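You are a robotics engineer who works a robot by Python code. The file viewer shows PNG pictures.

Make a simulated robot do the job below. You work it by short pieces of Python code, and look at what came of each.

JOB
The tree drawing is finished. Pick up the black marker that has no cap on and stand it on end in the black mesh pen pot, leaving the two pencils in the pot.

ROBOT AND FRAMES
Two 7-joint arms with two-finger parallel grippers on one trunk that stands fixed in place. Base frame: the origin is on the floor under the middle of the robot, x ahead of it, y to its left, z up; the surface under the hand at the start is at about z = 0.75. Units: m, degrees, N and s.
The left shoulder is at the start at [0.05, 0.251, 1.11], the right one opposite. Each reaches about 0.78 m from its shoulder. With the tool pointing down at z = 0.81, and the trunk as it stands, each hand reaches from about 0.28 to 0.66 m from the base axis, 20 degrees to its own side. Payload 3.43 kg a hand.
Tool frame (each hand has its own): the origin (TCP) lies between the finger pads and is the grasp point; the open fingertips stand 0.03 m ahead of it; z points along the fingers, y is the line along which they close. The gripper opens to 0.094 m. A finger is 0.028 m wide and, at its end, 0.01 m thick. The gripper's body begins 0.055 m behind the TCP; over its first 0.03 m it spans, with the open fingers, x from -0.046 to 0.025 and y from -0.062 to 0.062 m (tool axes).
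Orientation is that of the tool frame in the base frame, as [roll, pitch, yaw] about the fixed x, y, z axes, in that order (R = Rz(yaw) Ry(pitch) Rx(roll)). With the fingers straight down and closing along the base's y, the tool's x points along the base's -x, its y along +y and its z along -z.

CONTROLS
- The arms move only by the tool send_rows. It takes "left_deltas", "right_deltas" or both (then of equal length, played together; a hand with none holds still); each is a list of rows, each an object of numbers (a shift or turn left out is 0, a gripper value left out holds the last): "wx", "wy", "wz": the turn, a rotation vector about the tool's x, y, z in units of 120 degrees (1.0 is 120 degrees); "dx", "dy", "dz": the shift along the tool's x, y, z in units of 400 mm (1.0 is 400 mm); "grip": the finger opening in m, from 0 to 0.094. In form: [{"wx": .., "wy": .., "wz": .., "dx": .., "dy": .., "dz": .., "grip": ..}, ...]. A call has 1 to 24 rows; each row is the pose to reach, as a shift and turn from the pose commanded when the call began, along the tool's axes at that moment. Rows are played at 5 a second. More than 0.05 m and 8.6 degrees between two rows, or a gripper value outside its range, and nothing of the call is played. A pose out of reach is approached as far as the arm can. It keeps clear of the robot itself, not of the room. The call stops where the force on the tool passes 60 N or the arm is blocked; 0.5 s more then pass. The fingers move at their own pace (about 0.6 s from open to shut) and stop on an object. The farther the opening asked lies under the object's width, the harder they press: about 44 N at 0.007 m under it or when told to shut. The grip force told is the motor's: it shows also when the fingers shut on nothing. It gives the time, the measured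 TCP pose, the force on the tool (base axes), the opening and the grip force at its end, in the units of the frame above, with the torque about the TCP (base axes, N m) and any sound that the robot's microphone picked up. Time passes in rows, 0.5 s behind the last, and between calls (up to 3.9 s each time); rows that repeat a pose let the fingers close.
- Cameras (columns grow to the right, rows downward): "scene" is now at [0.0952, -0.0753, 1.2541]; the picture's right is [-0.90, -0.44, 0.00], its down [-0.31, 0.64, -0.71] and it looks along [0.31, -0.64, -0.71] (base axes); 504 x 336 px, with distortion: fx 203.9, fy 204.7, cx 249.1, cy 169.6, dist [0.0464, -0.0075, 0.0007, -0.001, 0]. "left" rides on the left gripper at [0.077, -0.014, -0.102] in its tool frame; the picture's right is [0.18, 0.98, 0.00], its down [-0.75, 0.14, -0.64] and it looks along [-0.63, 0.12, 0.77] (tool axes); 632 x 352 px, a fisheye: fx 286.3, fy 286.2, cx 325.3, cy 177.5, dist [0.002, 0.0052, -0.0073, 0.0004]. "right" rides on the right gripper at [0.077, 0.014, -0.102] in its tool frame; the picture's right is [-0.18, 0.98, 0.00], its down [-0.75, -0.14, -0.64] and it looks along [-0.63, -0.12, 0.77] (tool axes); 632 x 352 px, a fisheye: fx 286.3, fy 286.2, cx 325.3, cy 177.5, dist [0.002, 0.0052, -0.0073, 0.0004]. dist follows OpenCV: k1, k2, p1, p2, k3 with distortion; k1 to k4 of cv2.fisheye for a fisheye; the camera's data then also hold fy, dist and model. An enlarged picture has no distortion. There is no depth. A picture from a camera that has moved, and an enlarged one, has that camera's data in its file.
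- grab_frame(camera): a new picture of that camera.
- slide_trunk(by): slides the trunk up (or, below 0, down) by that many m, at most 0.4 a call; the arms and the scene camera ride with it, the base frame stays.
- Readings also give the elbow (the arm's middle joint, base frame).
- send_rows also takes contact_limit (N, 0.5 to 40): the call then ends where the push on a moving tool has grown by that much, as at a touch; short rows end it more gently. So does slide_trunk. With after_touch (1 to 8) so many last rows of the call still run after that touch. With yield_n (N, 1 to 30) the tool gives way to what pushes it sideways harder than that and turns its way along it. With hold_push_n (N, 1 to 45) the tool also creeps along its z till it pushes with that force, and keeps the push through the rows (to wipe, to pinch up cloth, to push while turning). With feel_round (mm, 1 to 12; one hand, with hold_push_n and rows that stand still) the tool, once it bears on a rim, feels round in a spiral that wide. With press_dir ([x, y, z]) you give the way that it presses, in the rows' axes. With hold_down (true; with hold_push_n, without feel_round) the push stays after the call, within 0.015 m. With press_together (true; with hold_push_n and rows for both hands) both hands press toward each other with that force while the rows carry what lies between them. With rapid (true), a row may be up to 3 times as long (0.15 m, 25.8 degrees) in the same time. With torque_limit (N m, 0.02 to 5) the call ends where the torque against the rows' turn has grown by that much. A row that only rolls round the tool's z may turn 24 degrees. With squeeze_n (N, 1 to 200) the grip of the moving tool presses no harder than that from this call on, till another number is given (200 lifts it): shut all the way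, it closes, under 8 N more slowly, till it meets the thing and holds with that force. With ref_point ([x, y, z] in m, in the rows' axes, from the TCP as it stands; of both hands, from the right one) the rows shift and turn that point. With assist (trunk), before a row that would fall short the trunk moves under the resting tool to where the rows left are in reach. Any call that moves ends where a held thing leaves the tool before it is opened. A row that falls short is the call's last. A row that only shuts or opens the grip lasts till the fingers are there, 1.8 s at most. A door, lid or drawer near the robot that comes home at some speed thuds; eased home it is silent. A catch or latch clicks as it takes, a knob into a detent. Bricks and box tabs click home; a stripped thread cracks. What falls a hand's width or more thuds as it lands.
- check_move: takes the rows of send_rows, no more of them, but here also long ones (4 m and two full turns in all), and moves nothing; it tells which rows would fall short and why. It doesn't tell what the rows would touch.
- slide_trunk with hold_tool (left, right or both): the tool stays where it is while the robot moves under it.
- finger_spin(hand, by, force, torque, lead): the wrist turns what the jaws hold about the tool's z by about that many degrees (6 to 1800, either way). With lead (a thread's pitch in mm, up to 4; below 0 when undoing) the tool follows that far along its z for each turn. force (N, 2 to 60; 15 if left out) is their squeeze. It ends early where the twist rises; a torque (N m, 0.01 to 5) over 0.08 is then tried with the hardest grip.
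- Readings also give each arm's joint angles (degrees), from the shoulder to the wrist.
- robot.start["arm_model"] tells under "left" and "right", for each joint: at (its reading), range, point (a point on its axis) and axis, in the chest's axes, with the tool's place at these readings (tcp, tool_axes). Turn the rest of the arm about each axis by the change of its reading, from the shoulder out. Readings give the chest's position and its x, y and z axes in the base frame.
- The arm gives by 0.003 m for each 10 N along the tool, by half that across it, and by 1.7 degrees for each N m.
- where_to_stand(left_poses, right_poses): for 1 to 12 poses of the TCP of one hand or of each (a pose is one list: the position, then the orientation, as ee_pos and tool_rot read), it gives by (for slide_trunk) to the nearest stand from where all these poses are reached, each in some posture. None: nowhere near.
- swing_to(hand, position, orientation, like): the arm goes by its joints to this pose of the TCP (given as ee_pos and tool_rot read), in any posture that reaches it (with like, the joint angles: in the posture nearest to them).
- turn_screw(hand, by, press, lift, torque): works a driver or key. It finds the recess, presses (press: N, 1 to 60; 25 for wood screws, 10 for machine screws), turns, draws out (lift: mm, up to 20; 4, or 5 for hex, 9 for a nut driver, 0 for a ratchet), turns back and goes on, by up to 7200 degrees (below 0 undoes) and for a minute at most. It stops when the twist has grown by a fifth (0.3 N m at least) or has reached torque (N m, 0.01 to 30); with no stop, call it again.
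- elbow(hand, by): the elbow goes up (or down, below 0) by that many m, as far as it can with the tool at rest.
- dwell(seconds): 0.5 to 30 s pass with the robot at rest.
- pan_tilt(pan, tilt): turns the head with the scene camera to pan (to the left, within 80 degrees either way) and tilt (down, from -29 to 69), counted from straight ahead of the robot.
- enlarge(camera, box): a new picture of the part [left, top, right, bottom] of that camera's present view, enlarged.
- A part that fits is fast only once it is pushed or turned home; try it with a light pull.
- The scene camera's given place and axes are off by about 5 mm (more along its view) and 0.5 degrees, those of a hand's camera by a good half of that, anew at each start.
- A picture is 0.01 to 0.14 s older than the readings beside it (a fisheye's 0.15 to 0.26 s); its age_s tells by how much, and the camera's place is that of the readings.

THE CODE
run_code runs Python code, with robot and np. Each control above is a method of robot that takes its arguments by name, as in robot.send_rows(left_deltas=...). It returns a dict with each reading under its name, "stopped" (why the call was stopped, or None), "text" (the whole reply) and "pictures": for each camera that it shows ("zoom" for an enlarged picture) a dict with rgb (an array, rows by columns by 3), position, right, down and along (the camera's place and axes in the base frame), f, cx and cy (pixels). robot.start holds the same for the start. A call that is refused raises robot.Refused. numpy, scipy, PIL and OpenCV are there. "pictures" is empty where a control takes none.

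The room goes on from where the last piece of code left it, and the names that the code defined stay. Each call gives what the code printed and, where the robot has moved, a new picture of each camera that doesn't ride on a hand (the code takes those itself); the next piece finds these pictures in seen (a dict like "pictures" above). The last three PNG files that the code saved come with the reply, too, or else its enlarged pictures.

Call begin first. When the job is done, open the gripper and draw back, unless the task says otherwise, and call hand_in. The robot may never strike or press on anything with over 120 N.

Request:
begin()

```text
The code runs in /workdir/runs/start0.
clock: 0.0
left_ee_pos: [0.4021, -0.033, 1.0303]
left_tool_rot: [179.9, 0.0, -180.0]
left_wrist_force: [0.2, 0.1, -0.2]
left_moment: [-0.02, -0.04, -0.01]
left_gripper_width: 0.0941
left_grip_force: 0.0
left_joint angles: [100.3, 2.4, -81.3, 82.6, 99.2, -100.3, 81.9]
left_elbow: [0.3409, 0.2447, 1.1648]
right_ee_pos: [0.3007, -0.4183, 1.0216]
right_tool_rot: [180.0, 0.0, 180.0]
right_wrist_force: [0.6, 0.4, -0.4]
right_moment: [0.02, 0.02, 0.02]
right_gripper_width: 0.094
right_grip_force: 0.1
right_joint angles: [27.5, 99.4, -10.9, 122.3, -73.7, 99.6, -149.4]
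right_elbow: [0.0497, -0.5468, 1.1555]
trunk travel left (down, up): [-0.325, 0.107]
chest position: [0.0003, 0.0003, 1.1086]
chest axes: [[1.0, 0.0, 0.0], [0.0, 1.0, 0.0], [0.0, 0.0, 1.0]]
head pan, tilt: [-63.9, 45.0]
at 0 s; pictures: scene
```

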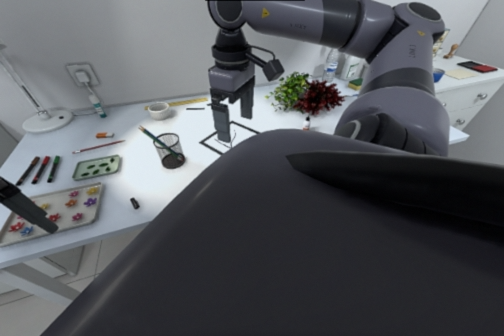

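```python
from PIL import Image
import cv2, json
def save(p,name,scale=1):
    im=Image.fromarray(p['rgb'].astype('uint8'))
    if scale!=1: im=im.resize((int(im.width*scale),int(im.height*scale)),Image.LANCZOS)
    im.save(name)
L=robot.grab_frame(camera='left'); R=robot.grab_frame(camera='right')
print(L['text'])
print({k:v for k,v in L['pictures']['left'].items() if k!='rgb'})
print({k:v for k,v in R['pictures']['right'].items() if k!='rgb'})
save(L['pictures']['left'],'l.png',2); save(R['pictures']['right'],'r.png',2)
Z=robot.enlarge(camera='scene',box=[0,80,252,248])
save(Z['pictures']['zoom'],'z.png',1)
print({k:v for k,v in Z['pictures']['zoom'].items() if k!='rgb'})
print(robot.start.keys())
```

```text
taken
{'position': array([ 0.3239, -0.0488,  1.1317]), 'right': array([-0.1848,  0.9828, -0.0027]), 'down': array([0.753 , 0.1434, 0.6423]), 'along': array([ 0.6315,  0.1167, -0.7665]), 'f': 286.3, 'cx': 325.3, 'cy': 177.5, 'fy': 286.2, 'dist': array([ 0.002 ,  0.0052, -0.0073,  0.0004]), 'model': 'fisheye', 'age_s': 0.157}
{'position': array([ 0.2221, -0.4046,  1.1232]), 'right': array([ 0.1825,  0.9832, -0.0011]), 'down': array([ 0.7534, -0.1391,  0.6428]), 'along': array([ 0.6318, -0.1181, -0.7661]), 'f': 286.3, 'cx': 325.3, 'cy': 177.5, 'fy': 286.2, 'dist': array([ 0.002 ,  0.0052, -0.0073,  0.0004]), 'model': 'fisheye', 'age_s': 0.221}
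{'position': array([ 0.0952, -0.0753,  1.2541]), 'right': array([-0.8982, -0.4395,  0.    ]), 'down': array([-0.3107,  0.635 , -0.7073]), 'along': array([ 0.3109, -0.6354, -0.7069]), 'f': 407.2, 'cx': 485.3, 'cy': 176.8, 'age_s': 0.05}
dict_keys(['stopped', 'text', 'clock', 'left_ee_pos', 'left_tool_rot', 'left_wrist_force', 'left_moment', 'left_gripper_width', 'left_grip_force', 'left_joint angles', 'left_elbow', 'right_ee_pos', 'right_tool_rot', 'right_wrist_force', 'right_moment', 'right_gripper_width', 'right_grip_force', 'right_joint angles', 'right_elbow', 'trunk travel left (down, up)', 'chest position', 'chest axes', 'head pan, tilt', 'pictures', 'arm_model'])
at 0 s; pictures: l.png, r.png, z.png
```

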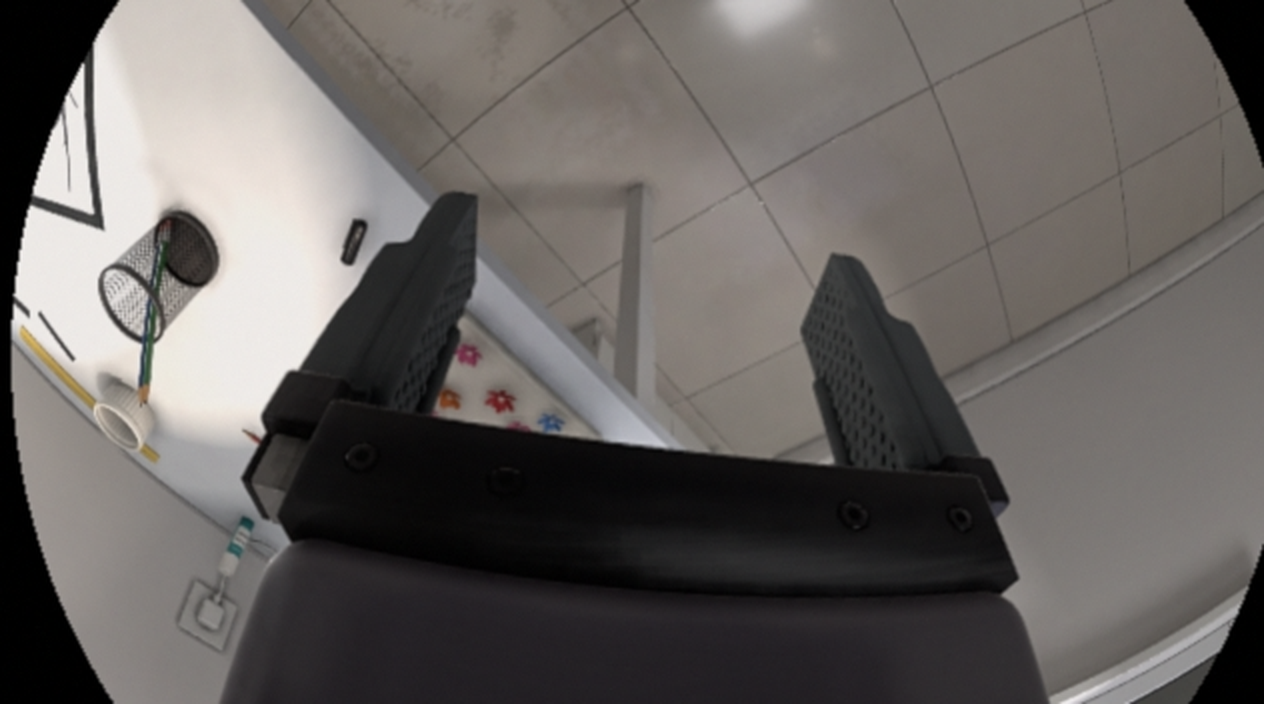

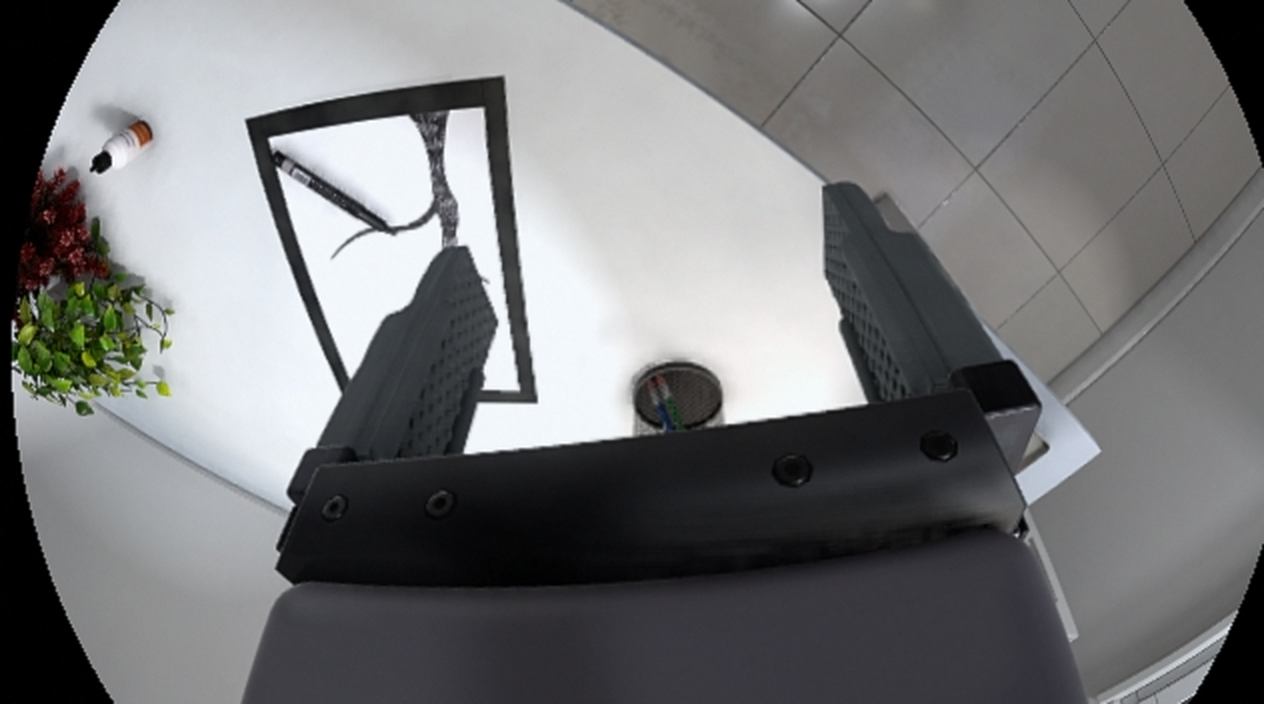

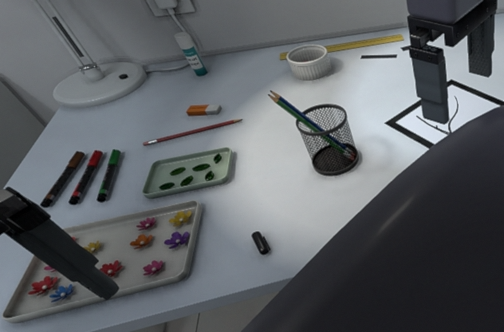

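```python
from scipy.spatial.transform import Rotation as Rot
np.set_printoptions(precision=4,suppress=True)
def ray(p,u,v):
    fx=p['f']; fy=p.get('fy',fx)
    K=np.array([[fx,0,p['cx']],[0,fy,p['cy']],[0,0,1.]])
    if p.get('model')=='fisheye':
        x=(u-p['cx'])/fx; y=(v-p['cy'])/fy; td=np.hypot(x,y); k=p['dist']; t=td
        for i in range(20): t=td/(1+k[0]*t**2+k[1]*t**4+k[2]*t**6+k[3]*t**8)
        s=np.sin(t)/max(td,1e-9); d=np.array([x*s,y*s,np.cos(t)])
    elif 'dist' in p and p['dist'] is not None:
        q=cv2.undistortPoints(np.array([[[u,v]]],float),K,np.array(p['dist'],float))[0,0]; d=np.array([q[0],q[1],1])
    else: d=np.array([(u-p['cx'])/fx,(v-p['cy'])/fy,1])
    w=d[0]*np.array(p['right'])+d[1]*np.array(p['down'])+d[2]*np.array(p['along'])
    return np.array(p['position']),w/np.linalg.norm(w)
def onz(p,u,v,z):
    o,w=ray(p,u,v); return o+w*(z-o[2])/w[2]
def proj(p,X):
    d=np.array(X)-np.array(p['position']); c=np.array([d@p['right'],d@p['down'],d@p['along']])
    fx=p['f']; fy=p.get('fy',fx)
    if p.get('model')=='fisheye':
        r=np.hypot(c[0],c[1]); t=np.arctan2(r,c[2]); k=p['dist']; td=t*(1+k[0]*t**2+k[1]*t**4+k[2]*t**6+k[3]*t**8)
        return np.array([p['cx']+fx*td*c[0]/r,p['cy']+fy*td*c[1]/r])
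    x,y=c[0]/c[2],c[1]/c[2]
    if 'dist' in p and p['dist'] is not None:
        k1,k2,p1,p2,k3=p['dist']; r2=x*x+y*y; s=1+k1*r2+k2*r2*r2+k3*r2**3
        x,y=x*s+2*p1*x*y+p2*(r2+2*x*x), y*s+p1*(r2+2*y*y)+2*p2*x*y
    return np.array([p['cx']+fx*x,p['cy']+fy*y])
def tri(rays):
    A=np.zeros((3,3)); b=np.zeros(3)
    for o,w in rays:
        M=np.eye(3)-np.outer(w,w); A+=M; b+=M@o
    X=np.linalg.solve(A,b)
    return X,[float(np.linalg.norm(np.cross(X-o,w))) for o,w in rays]
pl=L['pictures']['left']; pr=R['pictures']['right']; pz=Z['pictures']['zoom']
print('marker',onz(pr,275/2,157/2,.758),onz(pr,395/2,232/2,.758))
print('pot base',onz(pr,678/2,395/2,.755),onz(pl,188/2,247/2,.755),onz(pz,336,160,.755))
print(tri([ray(pr,678/2,395/2),ray(pl,188/2,247/2),ray(pz,336,160)]))
print('pot top',tri([ray(pl,132/2,302/2),ray(pz,322,118)]))
print('pencil top',tri([ray(pl,143/2,403/2),ray(pz,269,92)]))
print('cap',tri([ray(pl,354/2,241/2),ray(pz,261,243)]))
print('corner',tri([ray(pl,103/2,228/2),ray(pz,386,124),ray(pr,537/2,402/2)]))
for uv in [(247,121),(503,76),(537,402)]: print(onz(pr,uv[0]/2,uv[1]/2,.75))
print('glue',onz(pr,140/2,130/2,.75))
Z2=robot.enlarge(camera='right',box=[110,40,250,140]); save(Z2['pictures']['zoom'],'z.png',2)
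Z3=robot.enlarge(camera='left',box=[20,90,160,220]); save(Z3['pictures']['zoom'],'z3.png',2)
Z4=robot.enlarge(camera='scene',box=[120,110,210,180]); save(Z4['pictures']['zoom'],'z4.png',2)
print(robot.start['arm_model'])
```

```text
marker [ 0.2794 -0.7046  0.758 ] [ 0.3682 -0.6294  0.758 ]
pot base [ 0.5761 -0.4458  0.755 ] [ 0.5856 -0.4414  0.755 ] [ 0.5761 -0.4439  0.755 ]
(array([ 0.5867, -0.4485,  0.7467]), [0.0024520248462471905, 0.003831225236021294, 0.002862237896781388])
pot top (array([ 0.599 , -0.4629,  0.8287]), [0.00010186857007965977, 0.00010186857007955096])
pencil top (array([ 0.6563, -0.4265,  0.8878]), [0.0015729141958350863, 0.0015729141958349604])
cap (array([ 0.5727, -0.2591,  0.7352]), [0.0007653170151458816, 0.000765317015145883])
corner (array([ 0.5721, -0.5806,  0.7458]), [0.005347323316883267, 0.004549951880795307, 0.002149956485734811])
[ 0.244  -0.7231  0.75  ]
[ 0.2791 -0.5134  0.75  ]
[ 0.5668 -0.5763  0.75  ]
glue [ 0.2022 -0.8472  0.75  ]
{'left': {'at': [100.31, 2.36, -81.25, 82.63, 99.2, -100.27, 81.94], 'range': [[-66.0, 170.0], [-23.0, 147.0], [-147.0, 147.0], [2.0, 144.0], [-164.0, 164.0], [-115.0, 115.0], [-172.0, 172.0]], 'point': [[0.05, 0.1867, 0.0], [0.05, 0.2511, 0.0], [0.1378, 0.2548, 0.016], [0.3428, 0.2436, 0.0564], [0.3751, 0.1572, 0.076], [0.4023, -0.0335, 0.1109], [0.4023, -0.0336, 0.0559]], 'axis': [[0.0, -1.0, 0.0], [-0.179, 0.0, 0.9839], [-0.983, -0.0412, -0.1788], [0.1831, -0.1519, -0.9713], [-0.1389, 0.9741, -0.1785], [-0.99, -0.1411, 0.0002], [0.0001, 0.0003, 1.0]], 'slides': [False, False, False, False, False, False, False], 'tcp': [0.4022, -0.0336, -0.0791], 'tool_axes': [[-1.0, -0.0008, 0.0001], [-0.0008, 1.0, -0.0003], [-0.0001, -0.0003, -1.0]]}, 'right': {'at': [27.55, 99.38, -10.89, 122.34, -73.74, 99.59, -149.44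], 'range': [[-66.0, 170.0], [-23.0, 147.0], [-147.0, 147.0], [2.0, 144.0], [-164.0, 164.0], [-115.0, 115.0], [-172.0, 172.0]], 'point': [[0.05, -0.1867, 0.0], [0.05, -0.2511, 0.0], [0.0433, -0.3392, 0.0129], [0.0467, -0.5454, 0.0488], [0.1339, -0.5161, 0.0697], [0.3001, -0.4179, 0.1023], [0.3001, -0.4179, 0.0473]], 'axis': [[0.0, -1.0, 0.0], [-0.8866, 0.0, -0.4624], [-0.0754, -0.9866, 0.1445], [-0.2805, 0.16, 0.9464], [0.8488, 0.5018, 0.1667], [-0.5088, 0.8609, -0.0005], [0.0003, -0.0004, -1.0]], 'slides': [False, False, False, False, False, False, False], 'tcp': [0.3002, -0.4179, -0.0877], 'tool_axes': [[-1.0, -0.0005, -0.0003], [-0.0005, 1.0, -0.0004], [0.0003, -0.0004, -1.0]]}}
at 0 s; pictures: z.png, z3.png, z4.png
```

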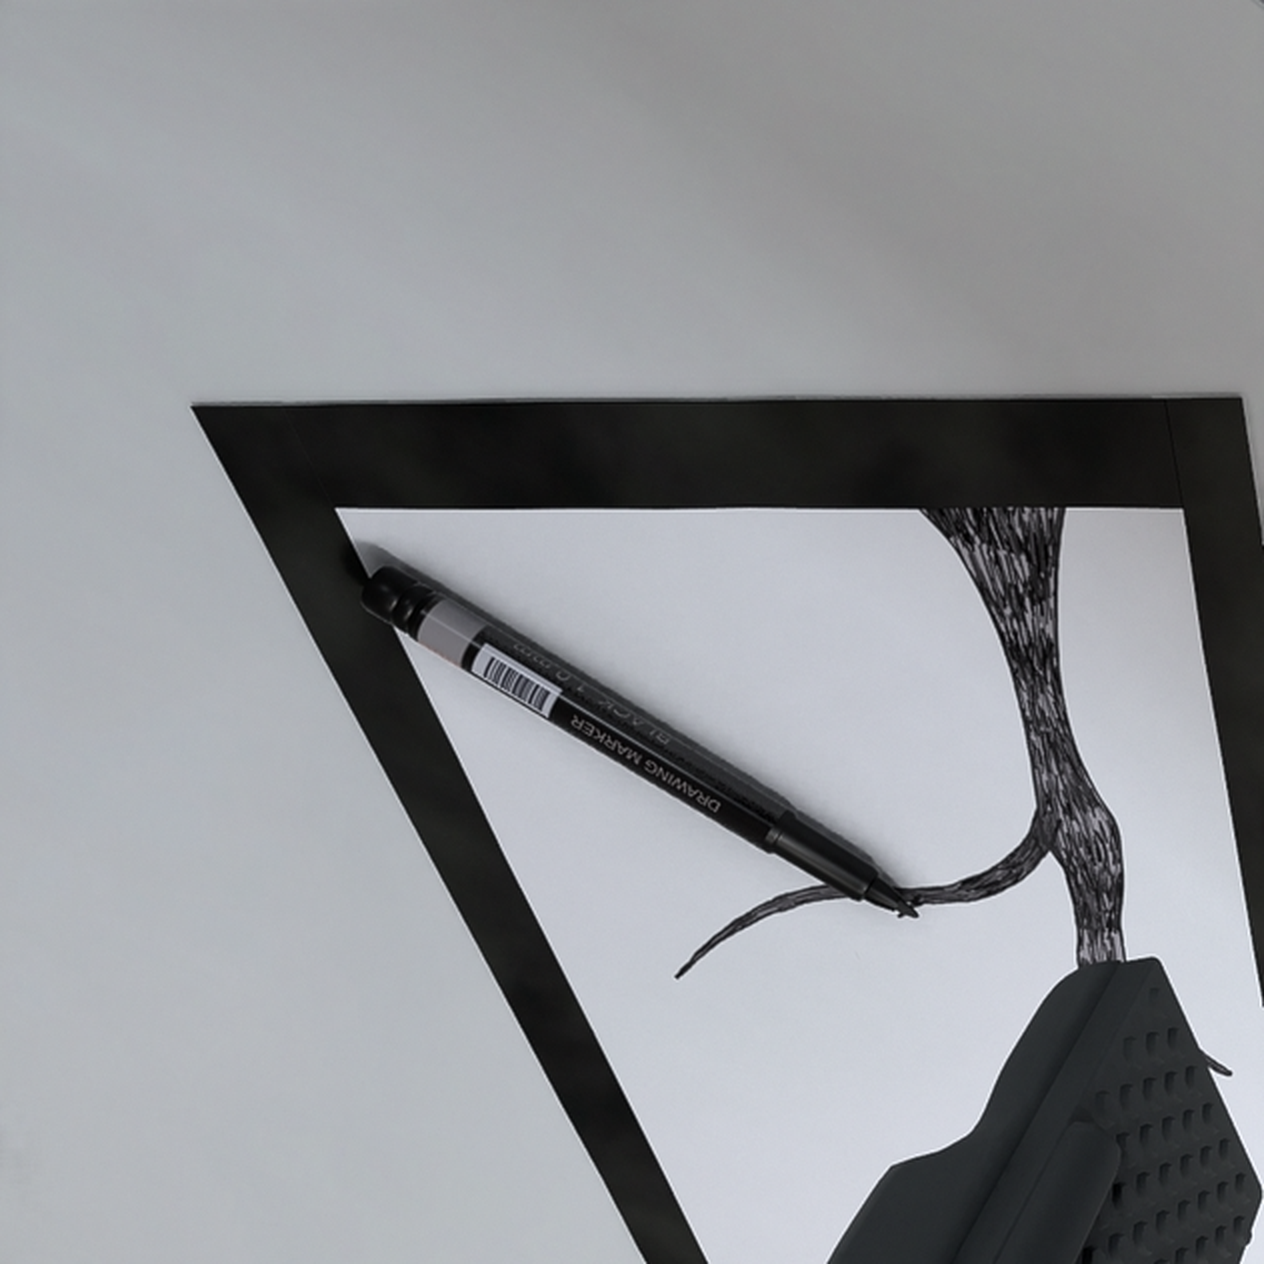

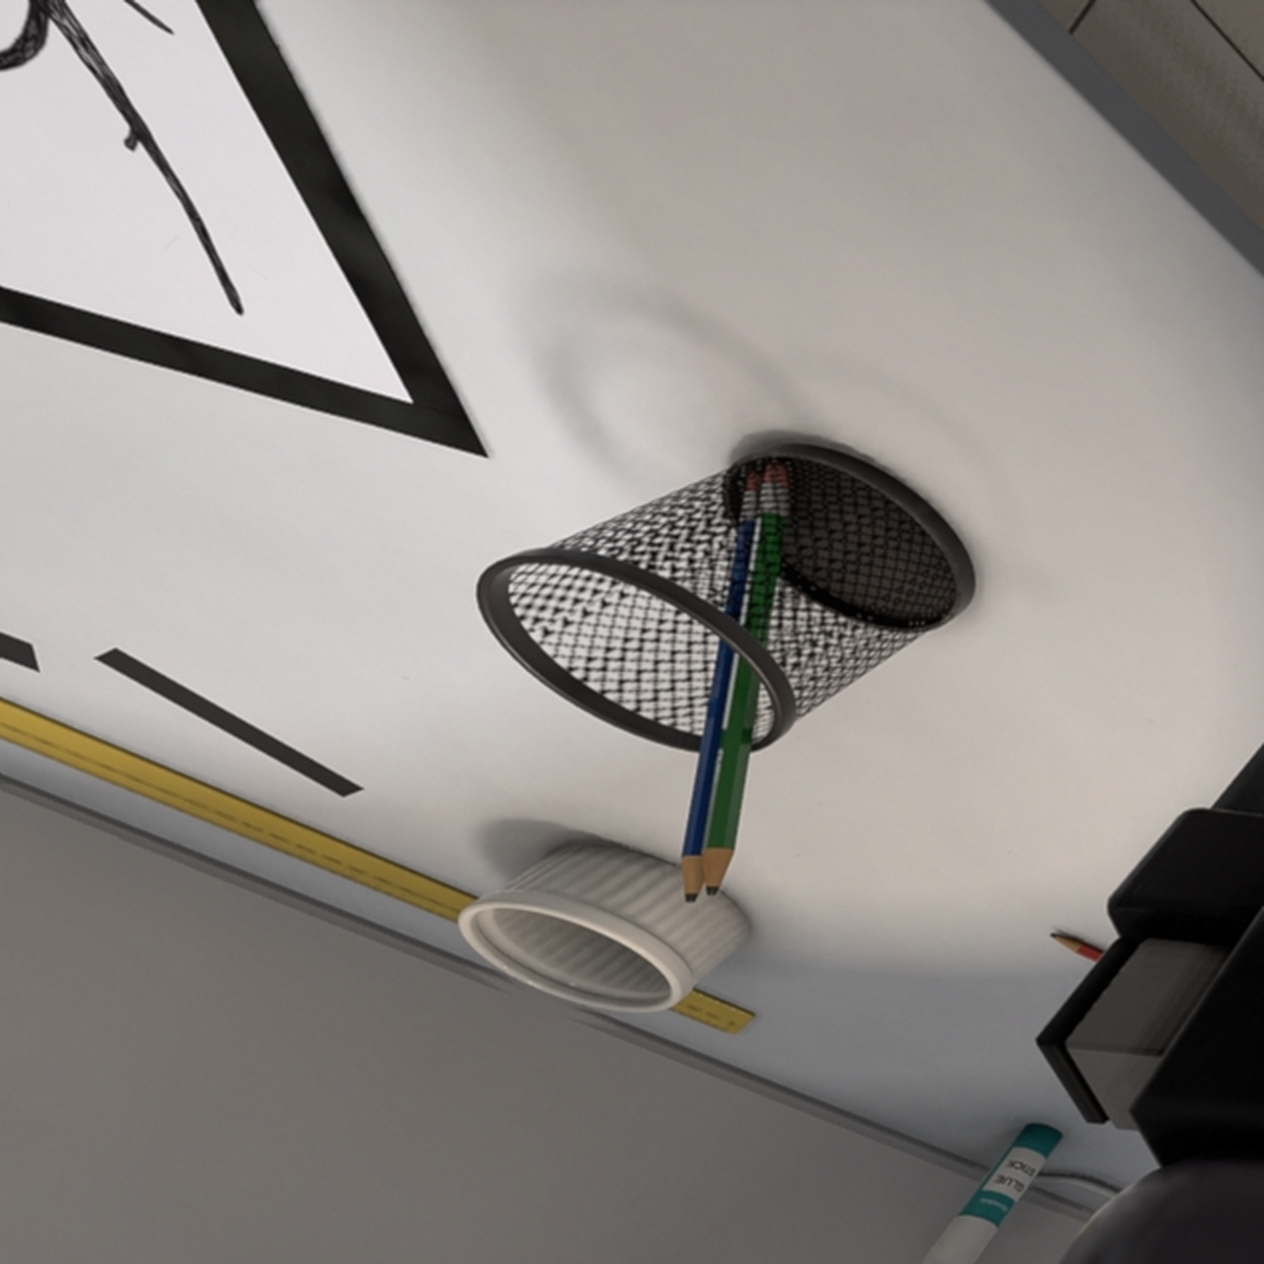

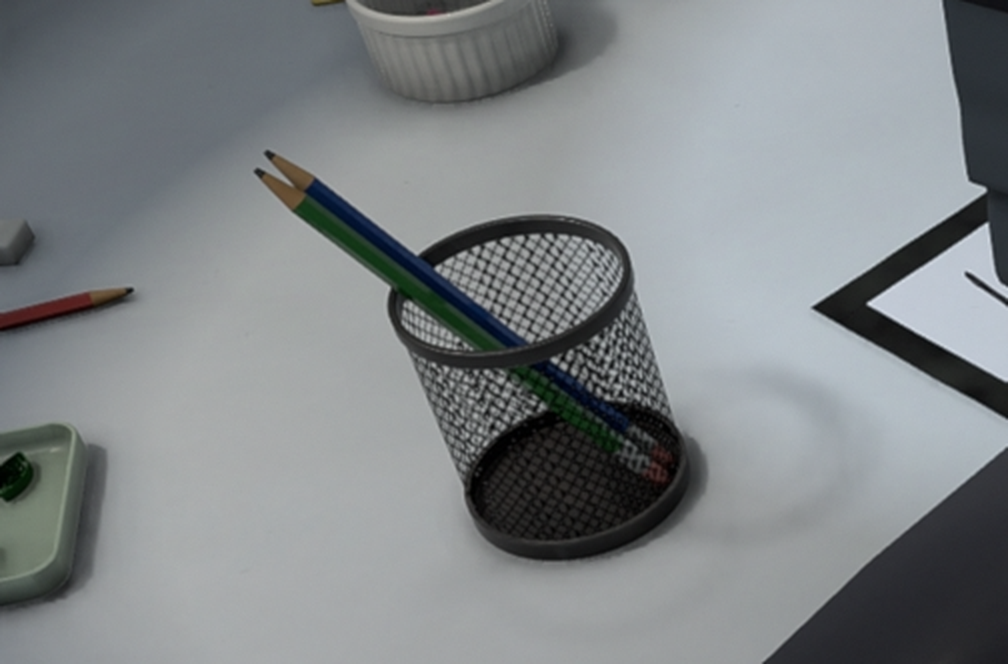

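```python
state=dict(robot.start)
def upd(r):
    for k,v in r.items():
        if k not in('pictures','text'): state[k]=v
    return r
def pose(h):
    return np.array(state[h+'_ee_pos'],float),Rot.from_euler('xyz',state[h+'_tool_rot'],degrees=True)
def mkrows(h,P,Rt,n=None,grip=None,step=0.03,astep=6,ease=True,hold=0):
    p0,R0=pose(h); P=np.array(P,float)
    d=R0.inv().apply(P-p0); w=(R0.inv()*Rt).as_rotvec(degrees=True)
    if n is None: n=int(min(24-hold,max(2,np.ceil(1.3*max(np.linalg.norm(d)/step,np.linalg.norm(w)/astep)))))
    rows=[]
    for i in range(1,n+1):
        s=i/n
        if ease: s=0.5*s+0.5*(3*s*s-2*s**3)
        r=dict(zip(['dx','dy','dz','wx','wy','wz'],[float(x) for x in list(d*s/0.4)+list(w*s/120)]))
        if grip is not None: r['grip']=grip
        rows.append(r)
    return rows+[dict(rows[-1]) for _ in range(hold)]
def show(r,h='right'):
    print('stopped:',r['stopped'],'| t',r.get('clock'))
    for k in ['ee_pos','tool_rot','wrist_force','moment','gripper_width','grip_force','joint angles','elbow']: print(' ',k,r.get(h+'_'+k))
    extra=[l for l in r['text'].split('\n') if not l.startswith(('left_','right_','clock','trunk travel','chest ','head pan'))]
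    if extra: print(' ',extra)
def check(h,P,Rt,**k):
    r=robot.check_move(**{h+'_deltas':mkrows(h,P,Rt,**k)}); print(r['text']); return r
def move(h,P,Rt,opts={},**k):
    r=robot.send_rows(**{h+'_deltas':mkrows(h,P,Rt,**k)},**opts); upd(r); show(r,h); return r
def Rtool(az,tilt):
    # az: heading of the hand (0: as at start); tilt>0: fingers swing forward along the heading
    return Rot.from_euler('z',az,degrees=True)*Rot.from_euler('y',-tilt,degrees=True)*Rot.from_euler('xyz',[180,0,180],degrees=True)
print(Rtool(40,-30).as_matrix())
check('right',[0.335,-0.66,0.92],Rtool(40,0))
for t in (-20,-30,-45):
    Rt=Rtool(40,t); print(t,robot.where_to_stand(right_poses=[[0.35,-0.645,0.77]+list(Rt.as_euler('xyz',degrees=True))])['text'])
for az in (-40,-20,0,20,40):
  for t in (45,60,90):
    Rt=Rtool(az,t); print(az,t,robot.where_to_stand(right_poses=[[0.58,-0.46,z]+list(Rt.as_euler('xyz',degrees=True)) for z in (0.85,0.97)])['text'])
```

```text
[[-0.6634 -0.6428 -0.383 ]
 [-0.5567  0.766  -0.3214]
 [ 0.5     0.     -0.866 ]]
right hand would fall short: row 4, 5, 6, 7, 8, 9, 10, 11, 12 (row 4: joint 7 at its end (1 is at the shoulder); short by 0.011 m and 2.0 degrees; another posture of the arm reaches the last pose; with assist the robot looks for a place from which the rows are in reach)
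-20 by: -0.1
-30 by: -0.2
-45 by: -0.2
-40 45 by: 0.0
-40 60 by: 0.0
-40 90 by: 0.0
-20 45 by: 0.0
-20 60 by: 0.0
-20 90 by: 0.0
0 45 by: 0.0
0 60 by: 0.0
0 90 by: 0.0
20 45 by: 0.0
20 60 by: -0.1
20 90 by: -0.1
40 45 by: 0.0
40 60 by: -0.1
40 90 by: -0.2
at 0 s; pictures: scene
```

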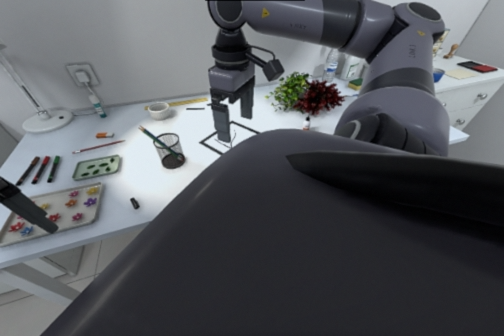

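```python
from scipy.optimize import least_squares
import warnings; warnings.filterwarnings('ignore')
AM=robot.start['arm_model']
def fk(h,q,cz=None,full=False):
    m=AM[h]; Rm=np.eye(3); t=np.zeros(3); pts=[]
    for i in range(7):
        a=np.array(m['axis'][i]); a=a/np.linalg.norm(a); p=np.array(m['point'][i])
        pts.append(Rm@p+t)
        Ri=Rot.from_rotvec(a*np.radians(q[i]-m['at'][i])).as_matrix()
        t=Rm@(p-Ri@p)+t; Rm=Rm@Ri
    c=np.array(state['chest position'],float).copy()
    if cz is not None: c[2]=cz
    P=Rm@np.array(m['tcp'])+t+c; Rr=Rm@np.array(m['tool_axes']).T
    if full: return P,Rr,np.array(pts)+c
    return P,Rr
def ik(h,P,Rt,q0,cz=None,w=0.0003):
    rg=np.array(AM[h]['range']); q0=np.clip(np.array(q0,float),rg[:,0]+3.1,rg[:,1]-3.1)
    def f(q):
        p,Rr=fk(h,q,cz)
        return np.r_[(p-P)*10,Rot.from_matrix(Rr@Rt.as_matrix().T).as_rotvec(),w*(q-q0)/10]
    s=least_squares(f,q0,bounds=(rg[:,0]+3,rg[:,1]-3)); e=f(s.x)
    return s.x,np.linalg.norm(e[:3])/10,np.degrees(np.linalg.norm(e[3:6]))
q0=state['right_joint angles']; print(fk('right',q0))
qq=list(q0); qq[6]=0
for cz in (1.1086,1.0):
  print('cz',cz)
  for t in (0,15,25):
    q,e,a=ik('right',np.array([0.35,-0.645,0.77]),Rtool(-140,t),qq,cz); print('grasp',t,q.round(0),round(e,4),round(a,1),fk('right',q,cz,True)[2][3])
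  for az in (-20,0,20,40,60):
    for el in (0,20,35):
      Rt=Rtool(az,90-el)*Rot.from_euler('z',180,degrees=True)
      q,e,a=ik('right',np.array([0.58,-0.46,0.86]),Rt,[30,40,-10,90,0,0,0],cz); print('place',az,el,q.round(0),round(e,4),round(a,1),fk('right',q,cz,True)[2][3])
check('right',[0.335,-0.66,0.95],Rtool(-140,0))
```

```text
(array([ 0.3004, -0.4177,  1.0207]), array([[-1.    ,  0.0009, -0.0011],
       [ 0.0009,  1.    ,  0.    ],
       [ 0.0011,  0.    , -1.    ]]))
cz 1.1086
grasp 0 [ 18.  76. -29.  64. -98.  75. -59.] 0.0 0.0 [ 0.0931 -0.5367  1.035 ]
grasp 15 [  31.   70.  -38.   64. -115.   86.  -52.] 0.0 0.0 [ 0.1205 -0.5272  1.0209]
grasp 25 [  38.   66.  -45.   61. -123.   93.  -50.] 0.0 0.0 [ 0.1419 -0.518   1.0125]
place -20 0 [ 21.  52. -39.  87. -50. -42. -71.] 0.0 0.0 [ 0.1344 -0.4768  0.9329]
place -20 20 [ 36.  62. -53.  93.  -7. -45. -94.] 0.0 0.0 [ 0.1518 -0.505   0.9899]
place -20 35 [  45.   62.  -56.   92.   22.  -50. -114.] 0.0 0.0 [ 0.1661 -0.5071  1.0089]
place 0 0 [ 19.  58. -38.  81. -84. -21. -32.] 0.0 0.0 [ 0.1206 -0.4977  0.9566]
place 0 20 [ 46.  70. -68.  88. -13. -17. -85.] 0.0 0.0 [ 0.1405 -0.5242  1.0305]
place 0 35 [  25.   57.  -24.   88. -134.   39.   17.] 0.0 0.0 [ 0.138  -0.4959  0.9628]
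place 20 0 [ 15.  42.  -4.  67. -41.  33. -99.] 0.0 0.0 [ 0.1255 -0.4496  0.8993]
place 20 20 [ 26.  62. -33.  76. -55.  21. -63.] 0.0 0.0 [ 0.1296 -0.5092  0.9824]
place 20 35 [ 41.  66. -47.  76. -81.  31. -31.] 0.0 0.0 [ 0.1488 -0.5164  1.0149]
place 40 0 [  35.   45.  -21.   39.  -33.   65. -106.] 0.0 0.0 [ 0.1876 -0.4569  0.9423]
place 40 20 [ 37.  55. -33.  53. -47.  54. -86.] 0.0 0.0 [ 0.1725 -0.4885  0.976 ]
place 40 35 [ 47.  59. -45.  58. -61.  53. -69.] 0.0 0.0 [ 0.1811 -0.4981  1.0051]
place 60 0 [  56.   38.  -19.    8.  -53.   89. -111.] 0.0082 9.0 [ 0.257  -0.4303  0.99  ]
place 60 20 [  64.   40.  -38.    8.  -58.   87. -107.] 0.0028 3.1 [ 0.2692 -0.4318  1.0174]
place 60 35 [ 67.  43. -56.  18. -56.  83. -98.] 0.0 0.0 [ 0.2636 -0.4437  1.0293]
cz 1.0
grasp 0 [ 20.  85. -22.  72. -94.  87. -56.] 0.0 0.0 [ 0.079  -0.5468  0.9759]
grasp 15 [  36.   77.  -32.   72. -113.  101.  -52.] 0.0 0.0 [ 0.1088 -0.5389  0.949 ]
grasp 25 [  44.   73.  -39.   71. -123.  108.  -52.] 0.0 0.0 [ 0.1294 -0.5321  0.9398]
place -20 0 [ 31.  63. -41. 101. -26. -47. -86.] 0.0 0.0 [ 0.1378 -0.5104  0.8819]
place -20 20 [  45.   67.  -49.  102.   12.  -53. -109.] 0.0 0.0 [ 0.1503 -0.52    0.9191]
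place -20 35 [  52.   65.  -47.   98.   34.  -62. -127.] 0.0 0.0 [ 0.1694 -0.5137  0.9245]
place 0 0 [ 25.  70. -37.  96. -42. -19. -66.] 0.0 0.0 [ 0.1128 -0.5267  0.9052]
place 0 20 [  52.   76.  -60.   98.   31.  -24. -125.] 0.0 0.0 [ 0.1247 -0.5362  0.9551]
place 0 35 [  41.   66.  -31.   94. -125.   50.   21.] 0.0 0.0 [ 0.1475 -0.519   0.9128]
place 20 0 [ 16.  56.  -7.  82. -46.  23. -76.] 0.0 0.0 [ 0.1146 -0.497   0.8443]
place 20 20 [ 37.  73. -37.  85. -70.  24. -36.] 0.0 0.0 [ 0.1238 -0.5312  0.9295]
place 20 35 [ 49.  70. -41.  83. -88.  45. -19.] 0.0 0.0 [ 0.1473 -0.5254  0.9352]
place 40 0 [ 32.  55. -17.  60. -37.  55. -88.] 0.0 0.0 [ 0.1604 -0.4912  0.8619]
place 40 20 [ 44.  63. -33.  65. -52.  54. -68.] 0.0 0.0 [ 0.1619 -0.5121  0.909 ]
place 40 35 [ 57.  64. -43.  65. -68.  61. -54.] 0.0 0.0 [ 0.1784 -0.5118  0.933 ]
place 60 0 [  68.   42.  -39.    8.  -39.   97. -101.] 0.0007 0.7 [ 0.2698 -0.44    0.9292]
place 60 20 [ 67.  50. -44.  30. -51.  87. -89.] 0.0 0.0 [ 0.2404 -0.4711  0.934 ]
place 60 35 [ 72.  52. -51.  37. -62.  85. -80.] 0.0 0.0 [ 0.2393 -0.4766  0.9521]
every row is in reach
at 0 s; pictures: scene
```

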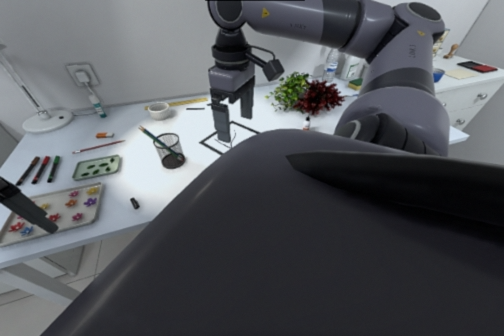

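```python
def cam(h,name=None,s=2):
    p=robot.grab_frame(camera=h)['pictures'][h]
    if name: save(p,name,s)
    return p
def zoom(h,box,name=None,s=2):
    p=robot.enlarge(camera=h,box=[int(b) for b in box])['pictures']['zoom']
    if name: save(p,name,s)
    return p
move('right',[0.33,-0.55,0.98],Rtool(-70,0),hold=2)
pA=cam('right','a.png')
move('right',[0.335,-0.66,0.93],Rtool(-140,0),hold=2)
pB=cam('right','b.png')
```

```text
stopped: None | t 3.8
  ee_pos [0.3294, -0.5502, 0.9794]
  tool_rot [180.0, -0.1, 110.0]
  wrist_force [-0.6, -0.9, 0.3]
  moment [-0.02, 0.02, -0.04]
  gripper_width 0.094
  grip_force 0.0
  joint angles [23.8, 103.7, -24.4, 98.1, -77.5, 88.4, -107.7]
  elbow [0.0392, -0.5439, 1.1741]
  ["right joints allow a turn about the tool's z of: [310.0, -60.0]"]
stopped: None | t 7.6
  ee_pos [0.3353, -0.6601, 0.9316]
  tool_rot [-180.0, 0.0, 40.1]
  wrist_force [0.0, -0.7, 0.2]
  moment [0.01, -0.05, 0.03]
  gripper_width 0.094
  grip_force 0.1
  joint angles [16.4, 90.7, -15.0, 71.5, -89.7, 91.6, -58.7]
  elbow [0.0653, -0.5493, 1.1136]
  ["right joints allow a turn about the tool's z of: [230.0, -110.0]"]
at 8 s; pictures: scene, a.png, b.png
```

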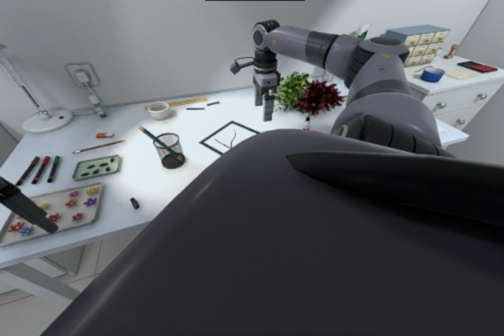

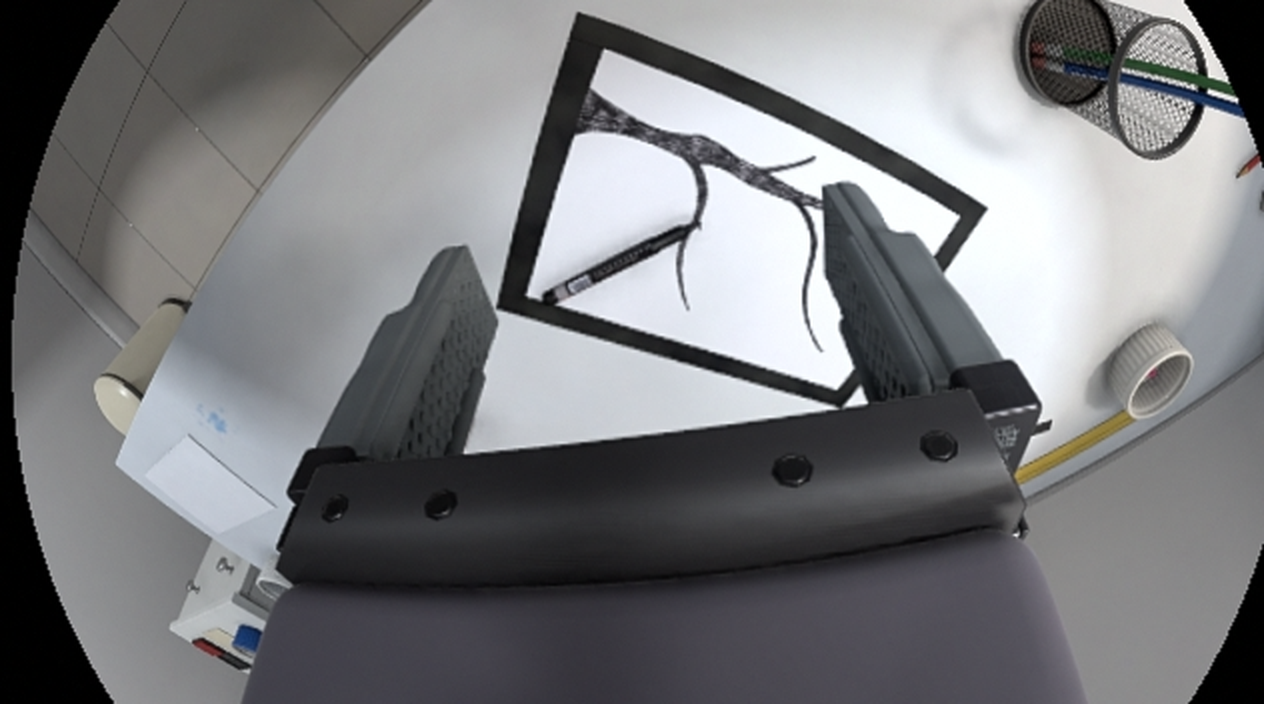

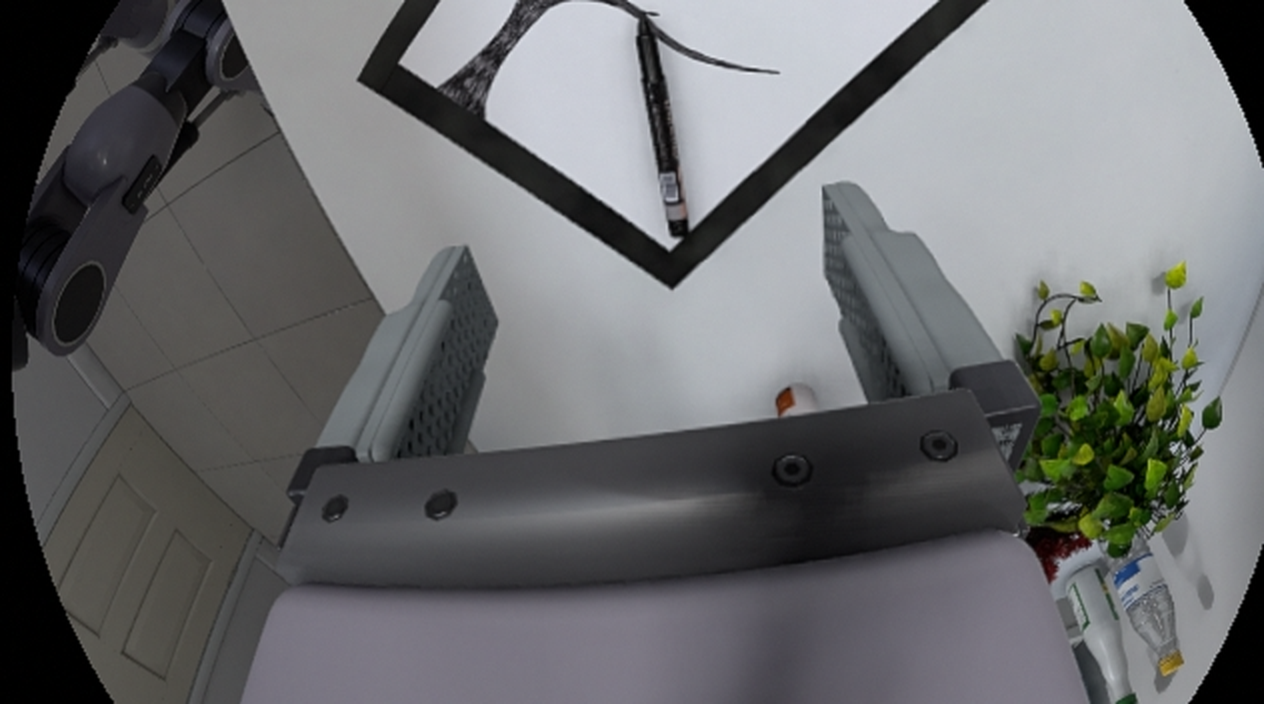

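```python
def T(*a): 
    X,e=tri([ray(p,u/s,v/s) for p,u,v,s in a]); return X,np.round(e,4)
print('c1',T((pr,247,121,2),(pA,498,306,2),(pB,673,289,2)))
print('c2',T((pr,503,76,2),(pA,578,12,2),(pB,358,79,2)))
print('c3',T((pr,537,402,2),(pA,987,208,2)))
print('branch',T((pr,332,259,2),(pA,689,310,2),(pB,779,72,2)))
pr2=Z2['pictures']['zoom']
zB=zoom('right',[270,0,400,130],'zb.png')
print('rear',T((pr2,368,589,2),(pA,545,298,2),(pB,679,236,2)))
print('tip',T((pr2,918,915,2),(pA,701,226,2),(pB,642,12,2)))
pl3=Z3['pictures']['zoom']; ps4=Z4['pictures']['zoom']
print('pencil blue tip',T((pl3,691,901,2),(ps4,266,152,2)))
print('pencil green tip',T((pl3,712,894,2),(ps4,255,170,2)))
print('c3',T((pl3,488,457,2),(ps4,812,307,2),(pr,537,402,2),(pA,987,208,2)))
```

```text
c1 (array([ 0.2445, -0.726 ,  0.7438]), array([0.0019, 0.0019, 0.0003]))
c2 (array([ 0.282 , -0.5121,  0.7456]), array([0.0034, 0.0008, 0.0027]))
c3 (array([ 0.5771, -0.5791,  0.7413]), array([0.0024, 0.0024]))
branch (array([ 0.3839, -0.7068,  0.7423]), array([0.0023, 0.0007, 0.0018]))
rear (array([ 0.2801, -0.7086,  0.752 ]), array([0.0033, 0.0026, 0.0011]))
tip (array([ 0.376 , -0.6328,  0.7507]), array([0.0019, 0.0008, 0.002 ]))
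pencil blue tip (array([ 0.6604, -0.4316,  0.8875]), array([0.0029, 0.0029]))
pencil green tip (array([ 0.6546, -0.4217,  0.8878]), array([0.0028, 0.0028]))
c3 (array([ 0.574 , -0.5783,  0.7471]), array([0.0057, 0.0038, 0.0034, 0.0025]))
at 8 s; pictures: zb.png
```

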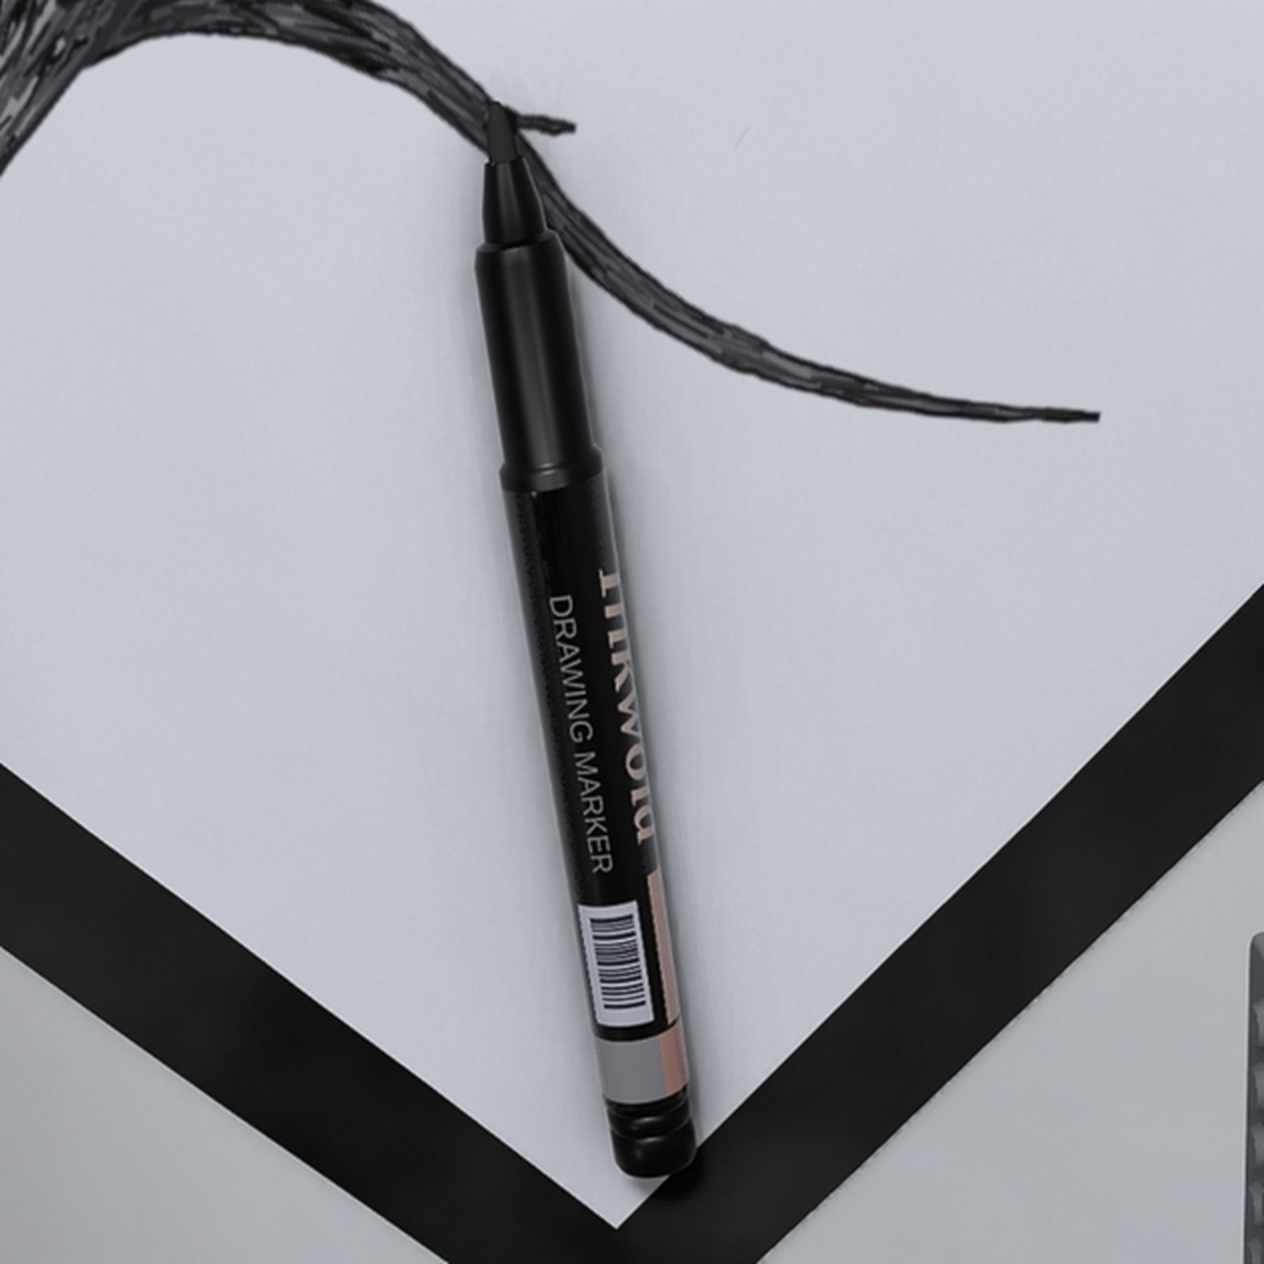

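```python
def sub(p,u,v,w=3):
    g=cv2.cvtColor(p['rgb'].astype('uint8'),cv2.COLOR_RGB2GRAY)
    c=np.array([[[u/2-0.25,v/2-0.25]]],np.float32)
    cv2.cornerSubPix(g,c,(w,w),(-1,-1),(3,50,0.001)); return c[0,0]
obs={'c1':[(pr,247,121),(pA,498,306),(pB,673,289)],
'c2':[(pr,503,76),(pA,578,12),(pB,358,79)],
'c3':[(pr,537,402),(pA,987,208)],
'i1':[(pr,268,137),(pA,524,295),(pB,671,251)],
'i2':[(pr,484,107),(pA,604,48),(pB,398,64)],
'i3':[(pr,519,390),(pA,961,214)]}
O=[]
for k,l in obs.items():
    for p,u,v in l:
        c=sub(p,u,v); O.append((k,p,c)); print(k,u/2,v/2,c)
for p,u,v in [(pr,332,259),(pA,689,310),(pB,779,72)]: O.append(('br',p,np.array([u/2-.25,v/2-.25])))
keys=list(obs)+['br']
def corr(p,x):
    # x: mount error in the camera's own axes (shift m, rotvec rad)
    C=np.c_[p['right'],p['down'],p['along']]; q=dict(p)
    C2=C@Rot.from_rotvec(x[3:6]).as_matrix()
    q['position']=np.array(p['position'])+C@x[:3]; q['right'],q['down'],q['along']=C2.T
    return q
def res(x):
    r=[]
    for k,p,c in O:
        i=keys.index(k); r+=list((proj(corr(p,x),[x[7+2*i],x[8+2*i],x[6]])-c)/0.5)
    return np.r_[r,x[:3]/0.003,x[3:6]/np.radians(0.3)]
x0=[0]*6+[0.745]
for k in keys:
    kk,p,c=[o for o in O if o[0]==k][0]; x0+=list(onz(p,c[0],c[1],0.745)[:2])
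s=least_squares(res,x0,x_scale=0.001); xc=s.x[:6]
print(s.x[:3],np.degrees(s.x[3:6]),s.x[6]); print(s.x[7:].reshape(-1,2)); print(res(s.x).round(1))
print(np.sqrt(np.diag(np.linalg.inv(s.jac.T@s.jac)))[:9])
P_=s.x[7:].reshape(-1,2); print(np.linalg.norm(P_[0]-P_[1]),np.linalg.norm(P_[2]-P_[1]))
```

```text
c1 123.5 60.5 [122.0955  59.435 ]
c1 249.0 153.0 [246.8672 154.087 ]
c1 336.5 144.5 [335.5406 144.5071]
c2 251.5 38.0 [251.3373  37.5352]
c2 289.0 6.0 [288.3401   5.4012]
c2 179.0 39.5 [177.7464  39.568 ]
c3 268.5 201.0 [268.3069 201.0939]
c3 493.5 104.0 [493.5332 103.7243]
i1 134.0 68.5 [133.5371  68.6703]
i1 262.0 147.5 [262.4995 147.5462]
i1 335.5 125.5 [334.3721 125.2062]
i2 242.0 53.5 [241.4946  53.3017]
i2 302.0 24.0 [301.5552  23.8579]
i2 199.0 32.0 [198.5041  31.0851]
i3 259.5 195.0 [259.6921 194.7908]
i3 480.5 107.0 [479.7209 107.8251]
[0.001  0.0008 0.0007] [-0.3941  0.0049 -0.1076] 0.7504796452919618
[[ 0.2448 -0.7254]
 [ 0.2829 -0.5133]
 [ 0.5736 -0.5775]
 [ 0.2671 -0.7108]
 [ 0.3004 -0.5329]
 [ 0.5545 -0.5891]
 [ 0.3836 -0.7047]]
[-0.4 -0.8  1.  -0.1 -0.   0.2  0.5  0.7 -0.4 -0.2  0.3  0.4  0.1  0.5
 -0.3 -0.1  0.1 -0.6  0.2  0.3  0.1 -0.1  0.1  0.4 -0.3 -0.3  0.2  0.1
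 -0.8  0.1  0.3 -0.5 -0.6 -0.   0.1  0.6 -0.5 -0.3  0.3  0.3  0.2 -1.3
  0.  -0.4]
[0.0012 0.0022 0.0024 0.0029 0.0034 0.0029 0.0033 0.0008 0.0009]
0.2155043037085783 0.2977108105507158
at 8 s; pictures: none, as the robot has not moved
```

```python
# the correction as a rigid change in the tool frame, so it also applies to enlarged pictures
def cz_(z,base):
    b=corr(base,xc); C=np.c_[base['right'],base['down'],base['along']]; C2=np.c_[b['right'],b['down'],b['along']]
    D=C2@np.linalg.inv(C); q=dict(z); q['position']=b['position']
    for k in('right','down','along'): q[k]=D@np.array(z[k])
    return q
zBc=cz_(zB,pB); pr2c=cz_(pr2,pr); pAc=corr(pA,xc); prc=corr(pr,xc)
for nm,uv in [('rear',(657,1160)),('shoulder',(551,470)),('tip',(497,102)),('l',(531,700)),('r',(637,690))]: print(nm,onz(zBc,uv[0]/2,uv[1]/2,0.7555))
for nm,uv in [('rear',(372,590)),('shoulder',(778,832)),('tip',(918,915))]: print(nm,onz(pr2c,uv[0]/2,uv[1]/2,0.7555))
# pot rim (centre line of the rolled rim)
rimL=[(487,595),(560,558),(660,583),(740,640),(787,710),(760,741),(690,738),(600,707),(520,650)]
rimS=[(394,303),(440,250),(540,220),(600,232),(628,270),(600,318),(490,357),(420,345)]
rimA=[(1115,100),(1124,48),(1157,19),(1190,42),(1203,88),(1188,135),(1157,156),(1126,138)]
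def fitc(sets,x0):
    def f(x):
        return np.concatenate([[np.linalg.norm(onz(p,u/2,v/2,x[2])[:2]-x[:2])-x[3] for u,v in pts] for p,pts in sets])
    s=least_squares(f,x0,x_scale=.01); return s.x,f(s.x).round(4)
print(fitc([(pl3,rimL),(ps4,rimS),(pAc,rimA)],[.59,-.46,.83,.04]))
for z in (0.83,0.84):
  for p,pts in [(pl3,rimL),(ps4,rimS),(pAc,rimA)]:
    Q=np.array([onz(p,u/2,v/2,z)[:2] for u,v in pts]); s_=least_squares(lambda x:np.linalg.norm(Q-x[:2],axis=1)-x[2],[.59,-.46,.04]); print(z,s_.x)
baseL=[(740,465),(800,450),(880,475),(945,530),(968,585),(930,622),(850,610),(780,565)]
baseS=[(470,500),(510,545),(570,550),(650,520),(685,470),(660,420),(520,430)]
baseA=[(1024,50),(1040,90),(1070,103),(1100,85),(1115,45),(1035,10)]
print(fitc([(pl3,baseL),(ps4,baseS),(pAc,baseA)],[.59,-.46,.75,.04]))
```

```text
rear [ 0.2814 -0.7096  0.7555]
shoulder [ 0.3491 -0.6543  0.7555]
tip [ 0.3763 -0.6324  0.7555]
l [ 0.3262 -0.6646  0.7555]
r [ 0.3334 -0.675   0.7555]
rear [ 0.2837 -0.7101  0.7555]
shoulder [ 0.3507 -0.6536  0.7555]
tip [ 0.3769 -0.6314  0.7555]
(array([ 0.5863, -0.4482,  0.8428,  0.0395]), array([-0.0003, -0.0046, -0.001 , -0.0009,  0.0025,  0.0028,  0.0018,
        0.0032,  0.0022, -0.0039, -0.0062, -0.002 ,  0.0007,  0.0035,
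        0.0048,  0.0025, -0.0006, -0.003 , -0.0004,  0.0009, -0.0019,
        0.0008,  0.0017,  0.0001, -0.0029]))
0.83 [ 0.601  -0.4661  0.0417]
0.83 [ 0.5962 -0.4598  0.0404]
0.83 [ 0.602  -0.4461  0.0411]
0.84 [ 0.5919 -0.4523  0.0404]
0.84 [ 0.5844 -0.4507  0.0394]
0.84 [ 0.5907 -0.4472  0.0395]
(array([ 0.587 , -0.4479,  0.7529,  0.0406]), array([-0.0018, -0.0042, -0.0017, -0.0004,  0.0008,  0.002 ,  0.004 ,
        0.0028, -0.0047,  0.0001,  0.003 ,  0.0052,  0.004 ,  0.0014,
       -0.0052, -0.0018, -0.0022, -0.0012, -0.0007,  0.0023, -0.0018]))
at 8 s; pictures: none, as the robot has not moved
```

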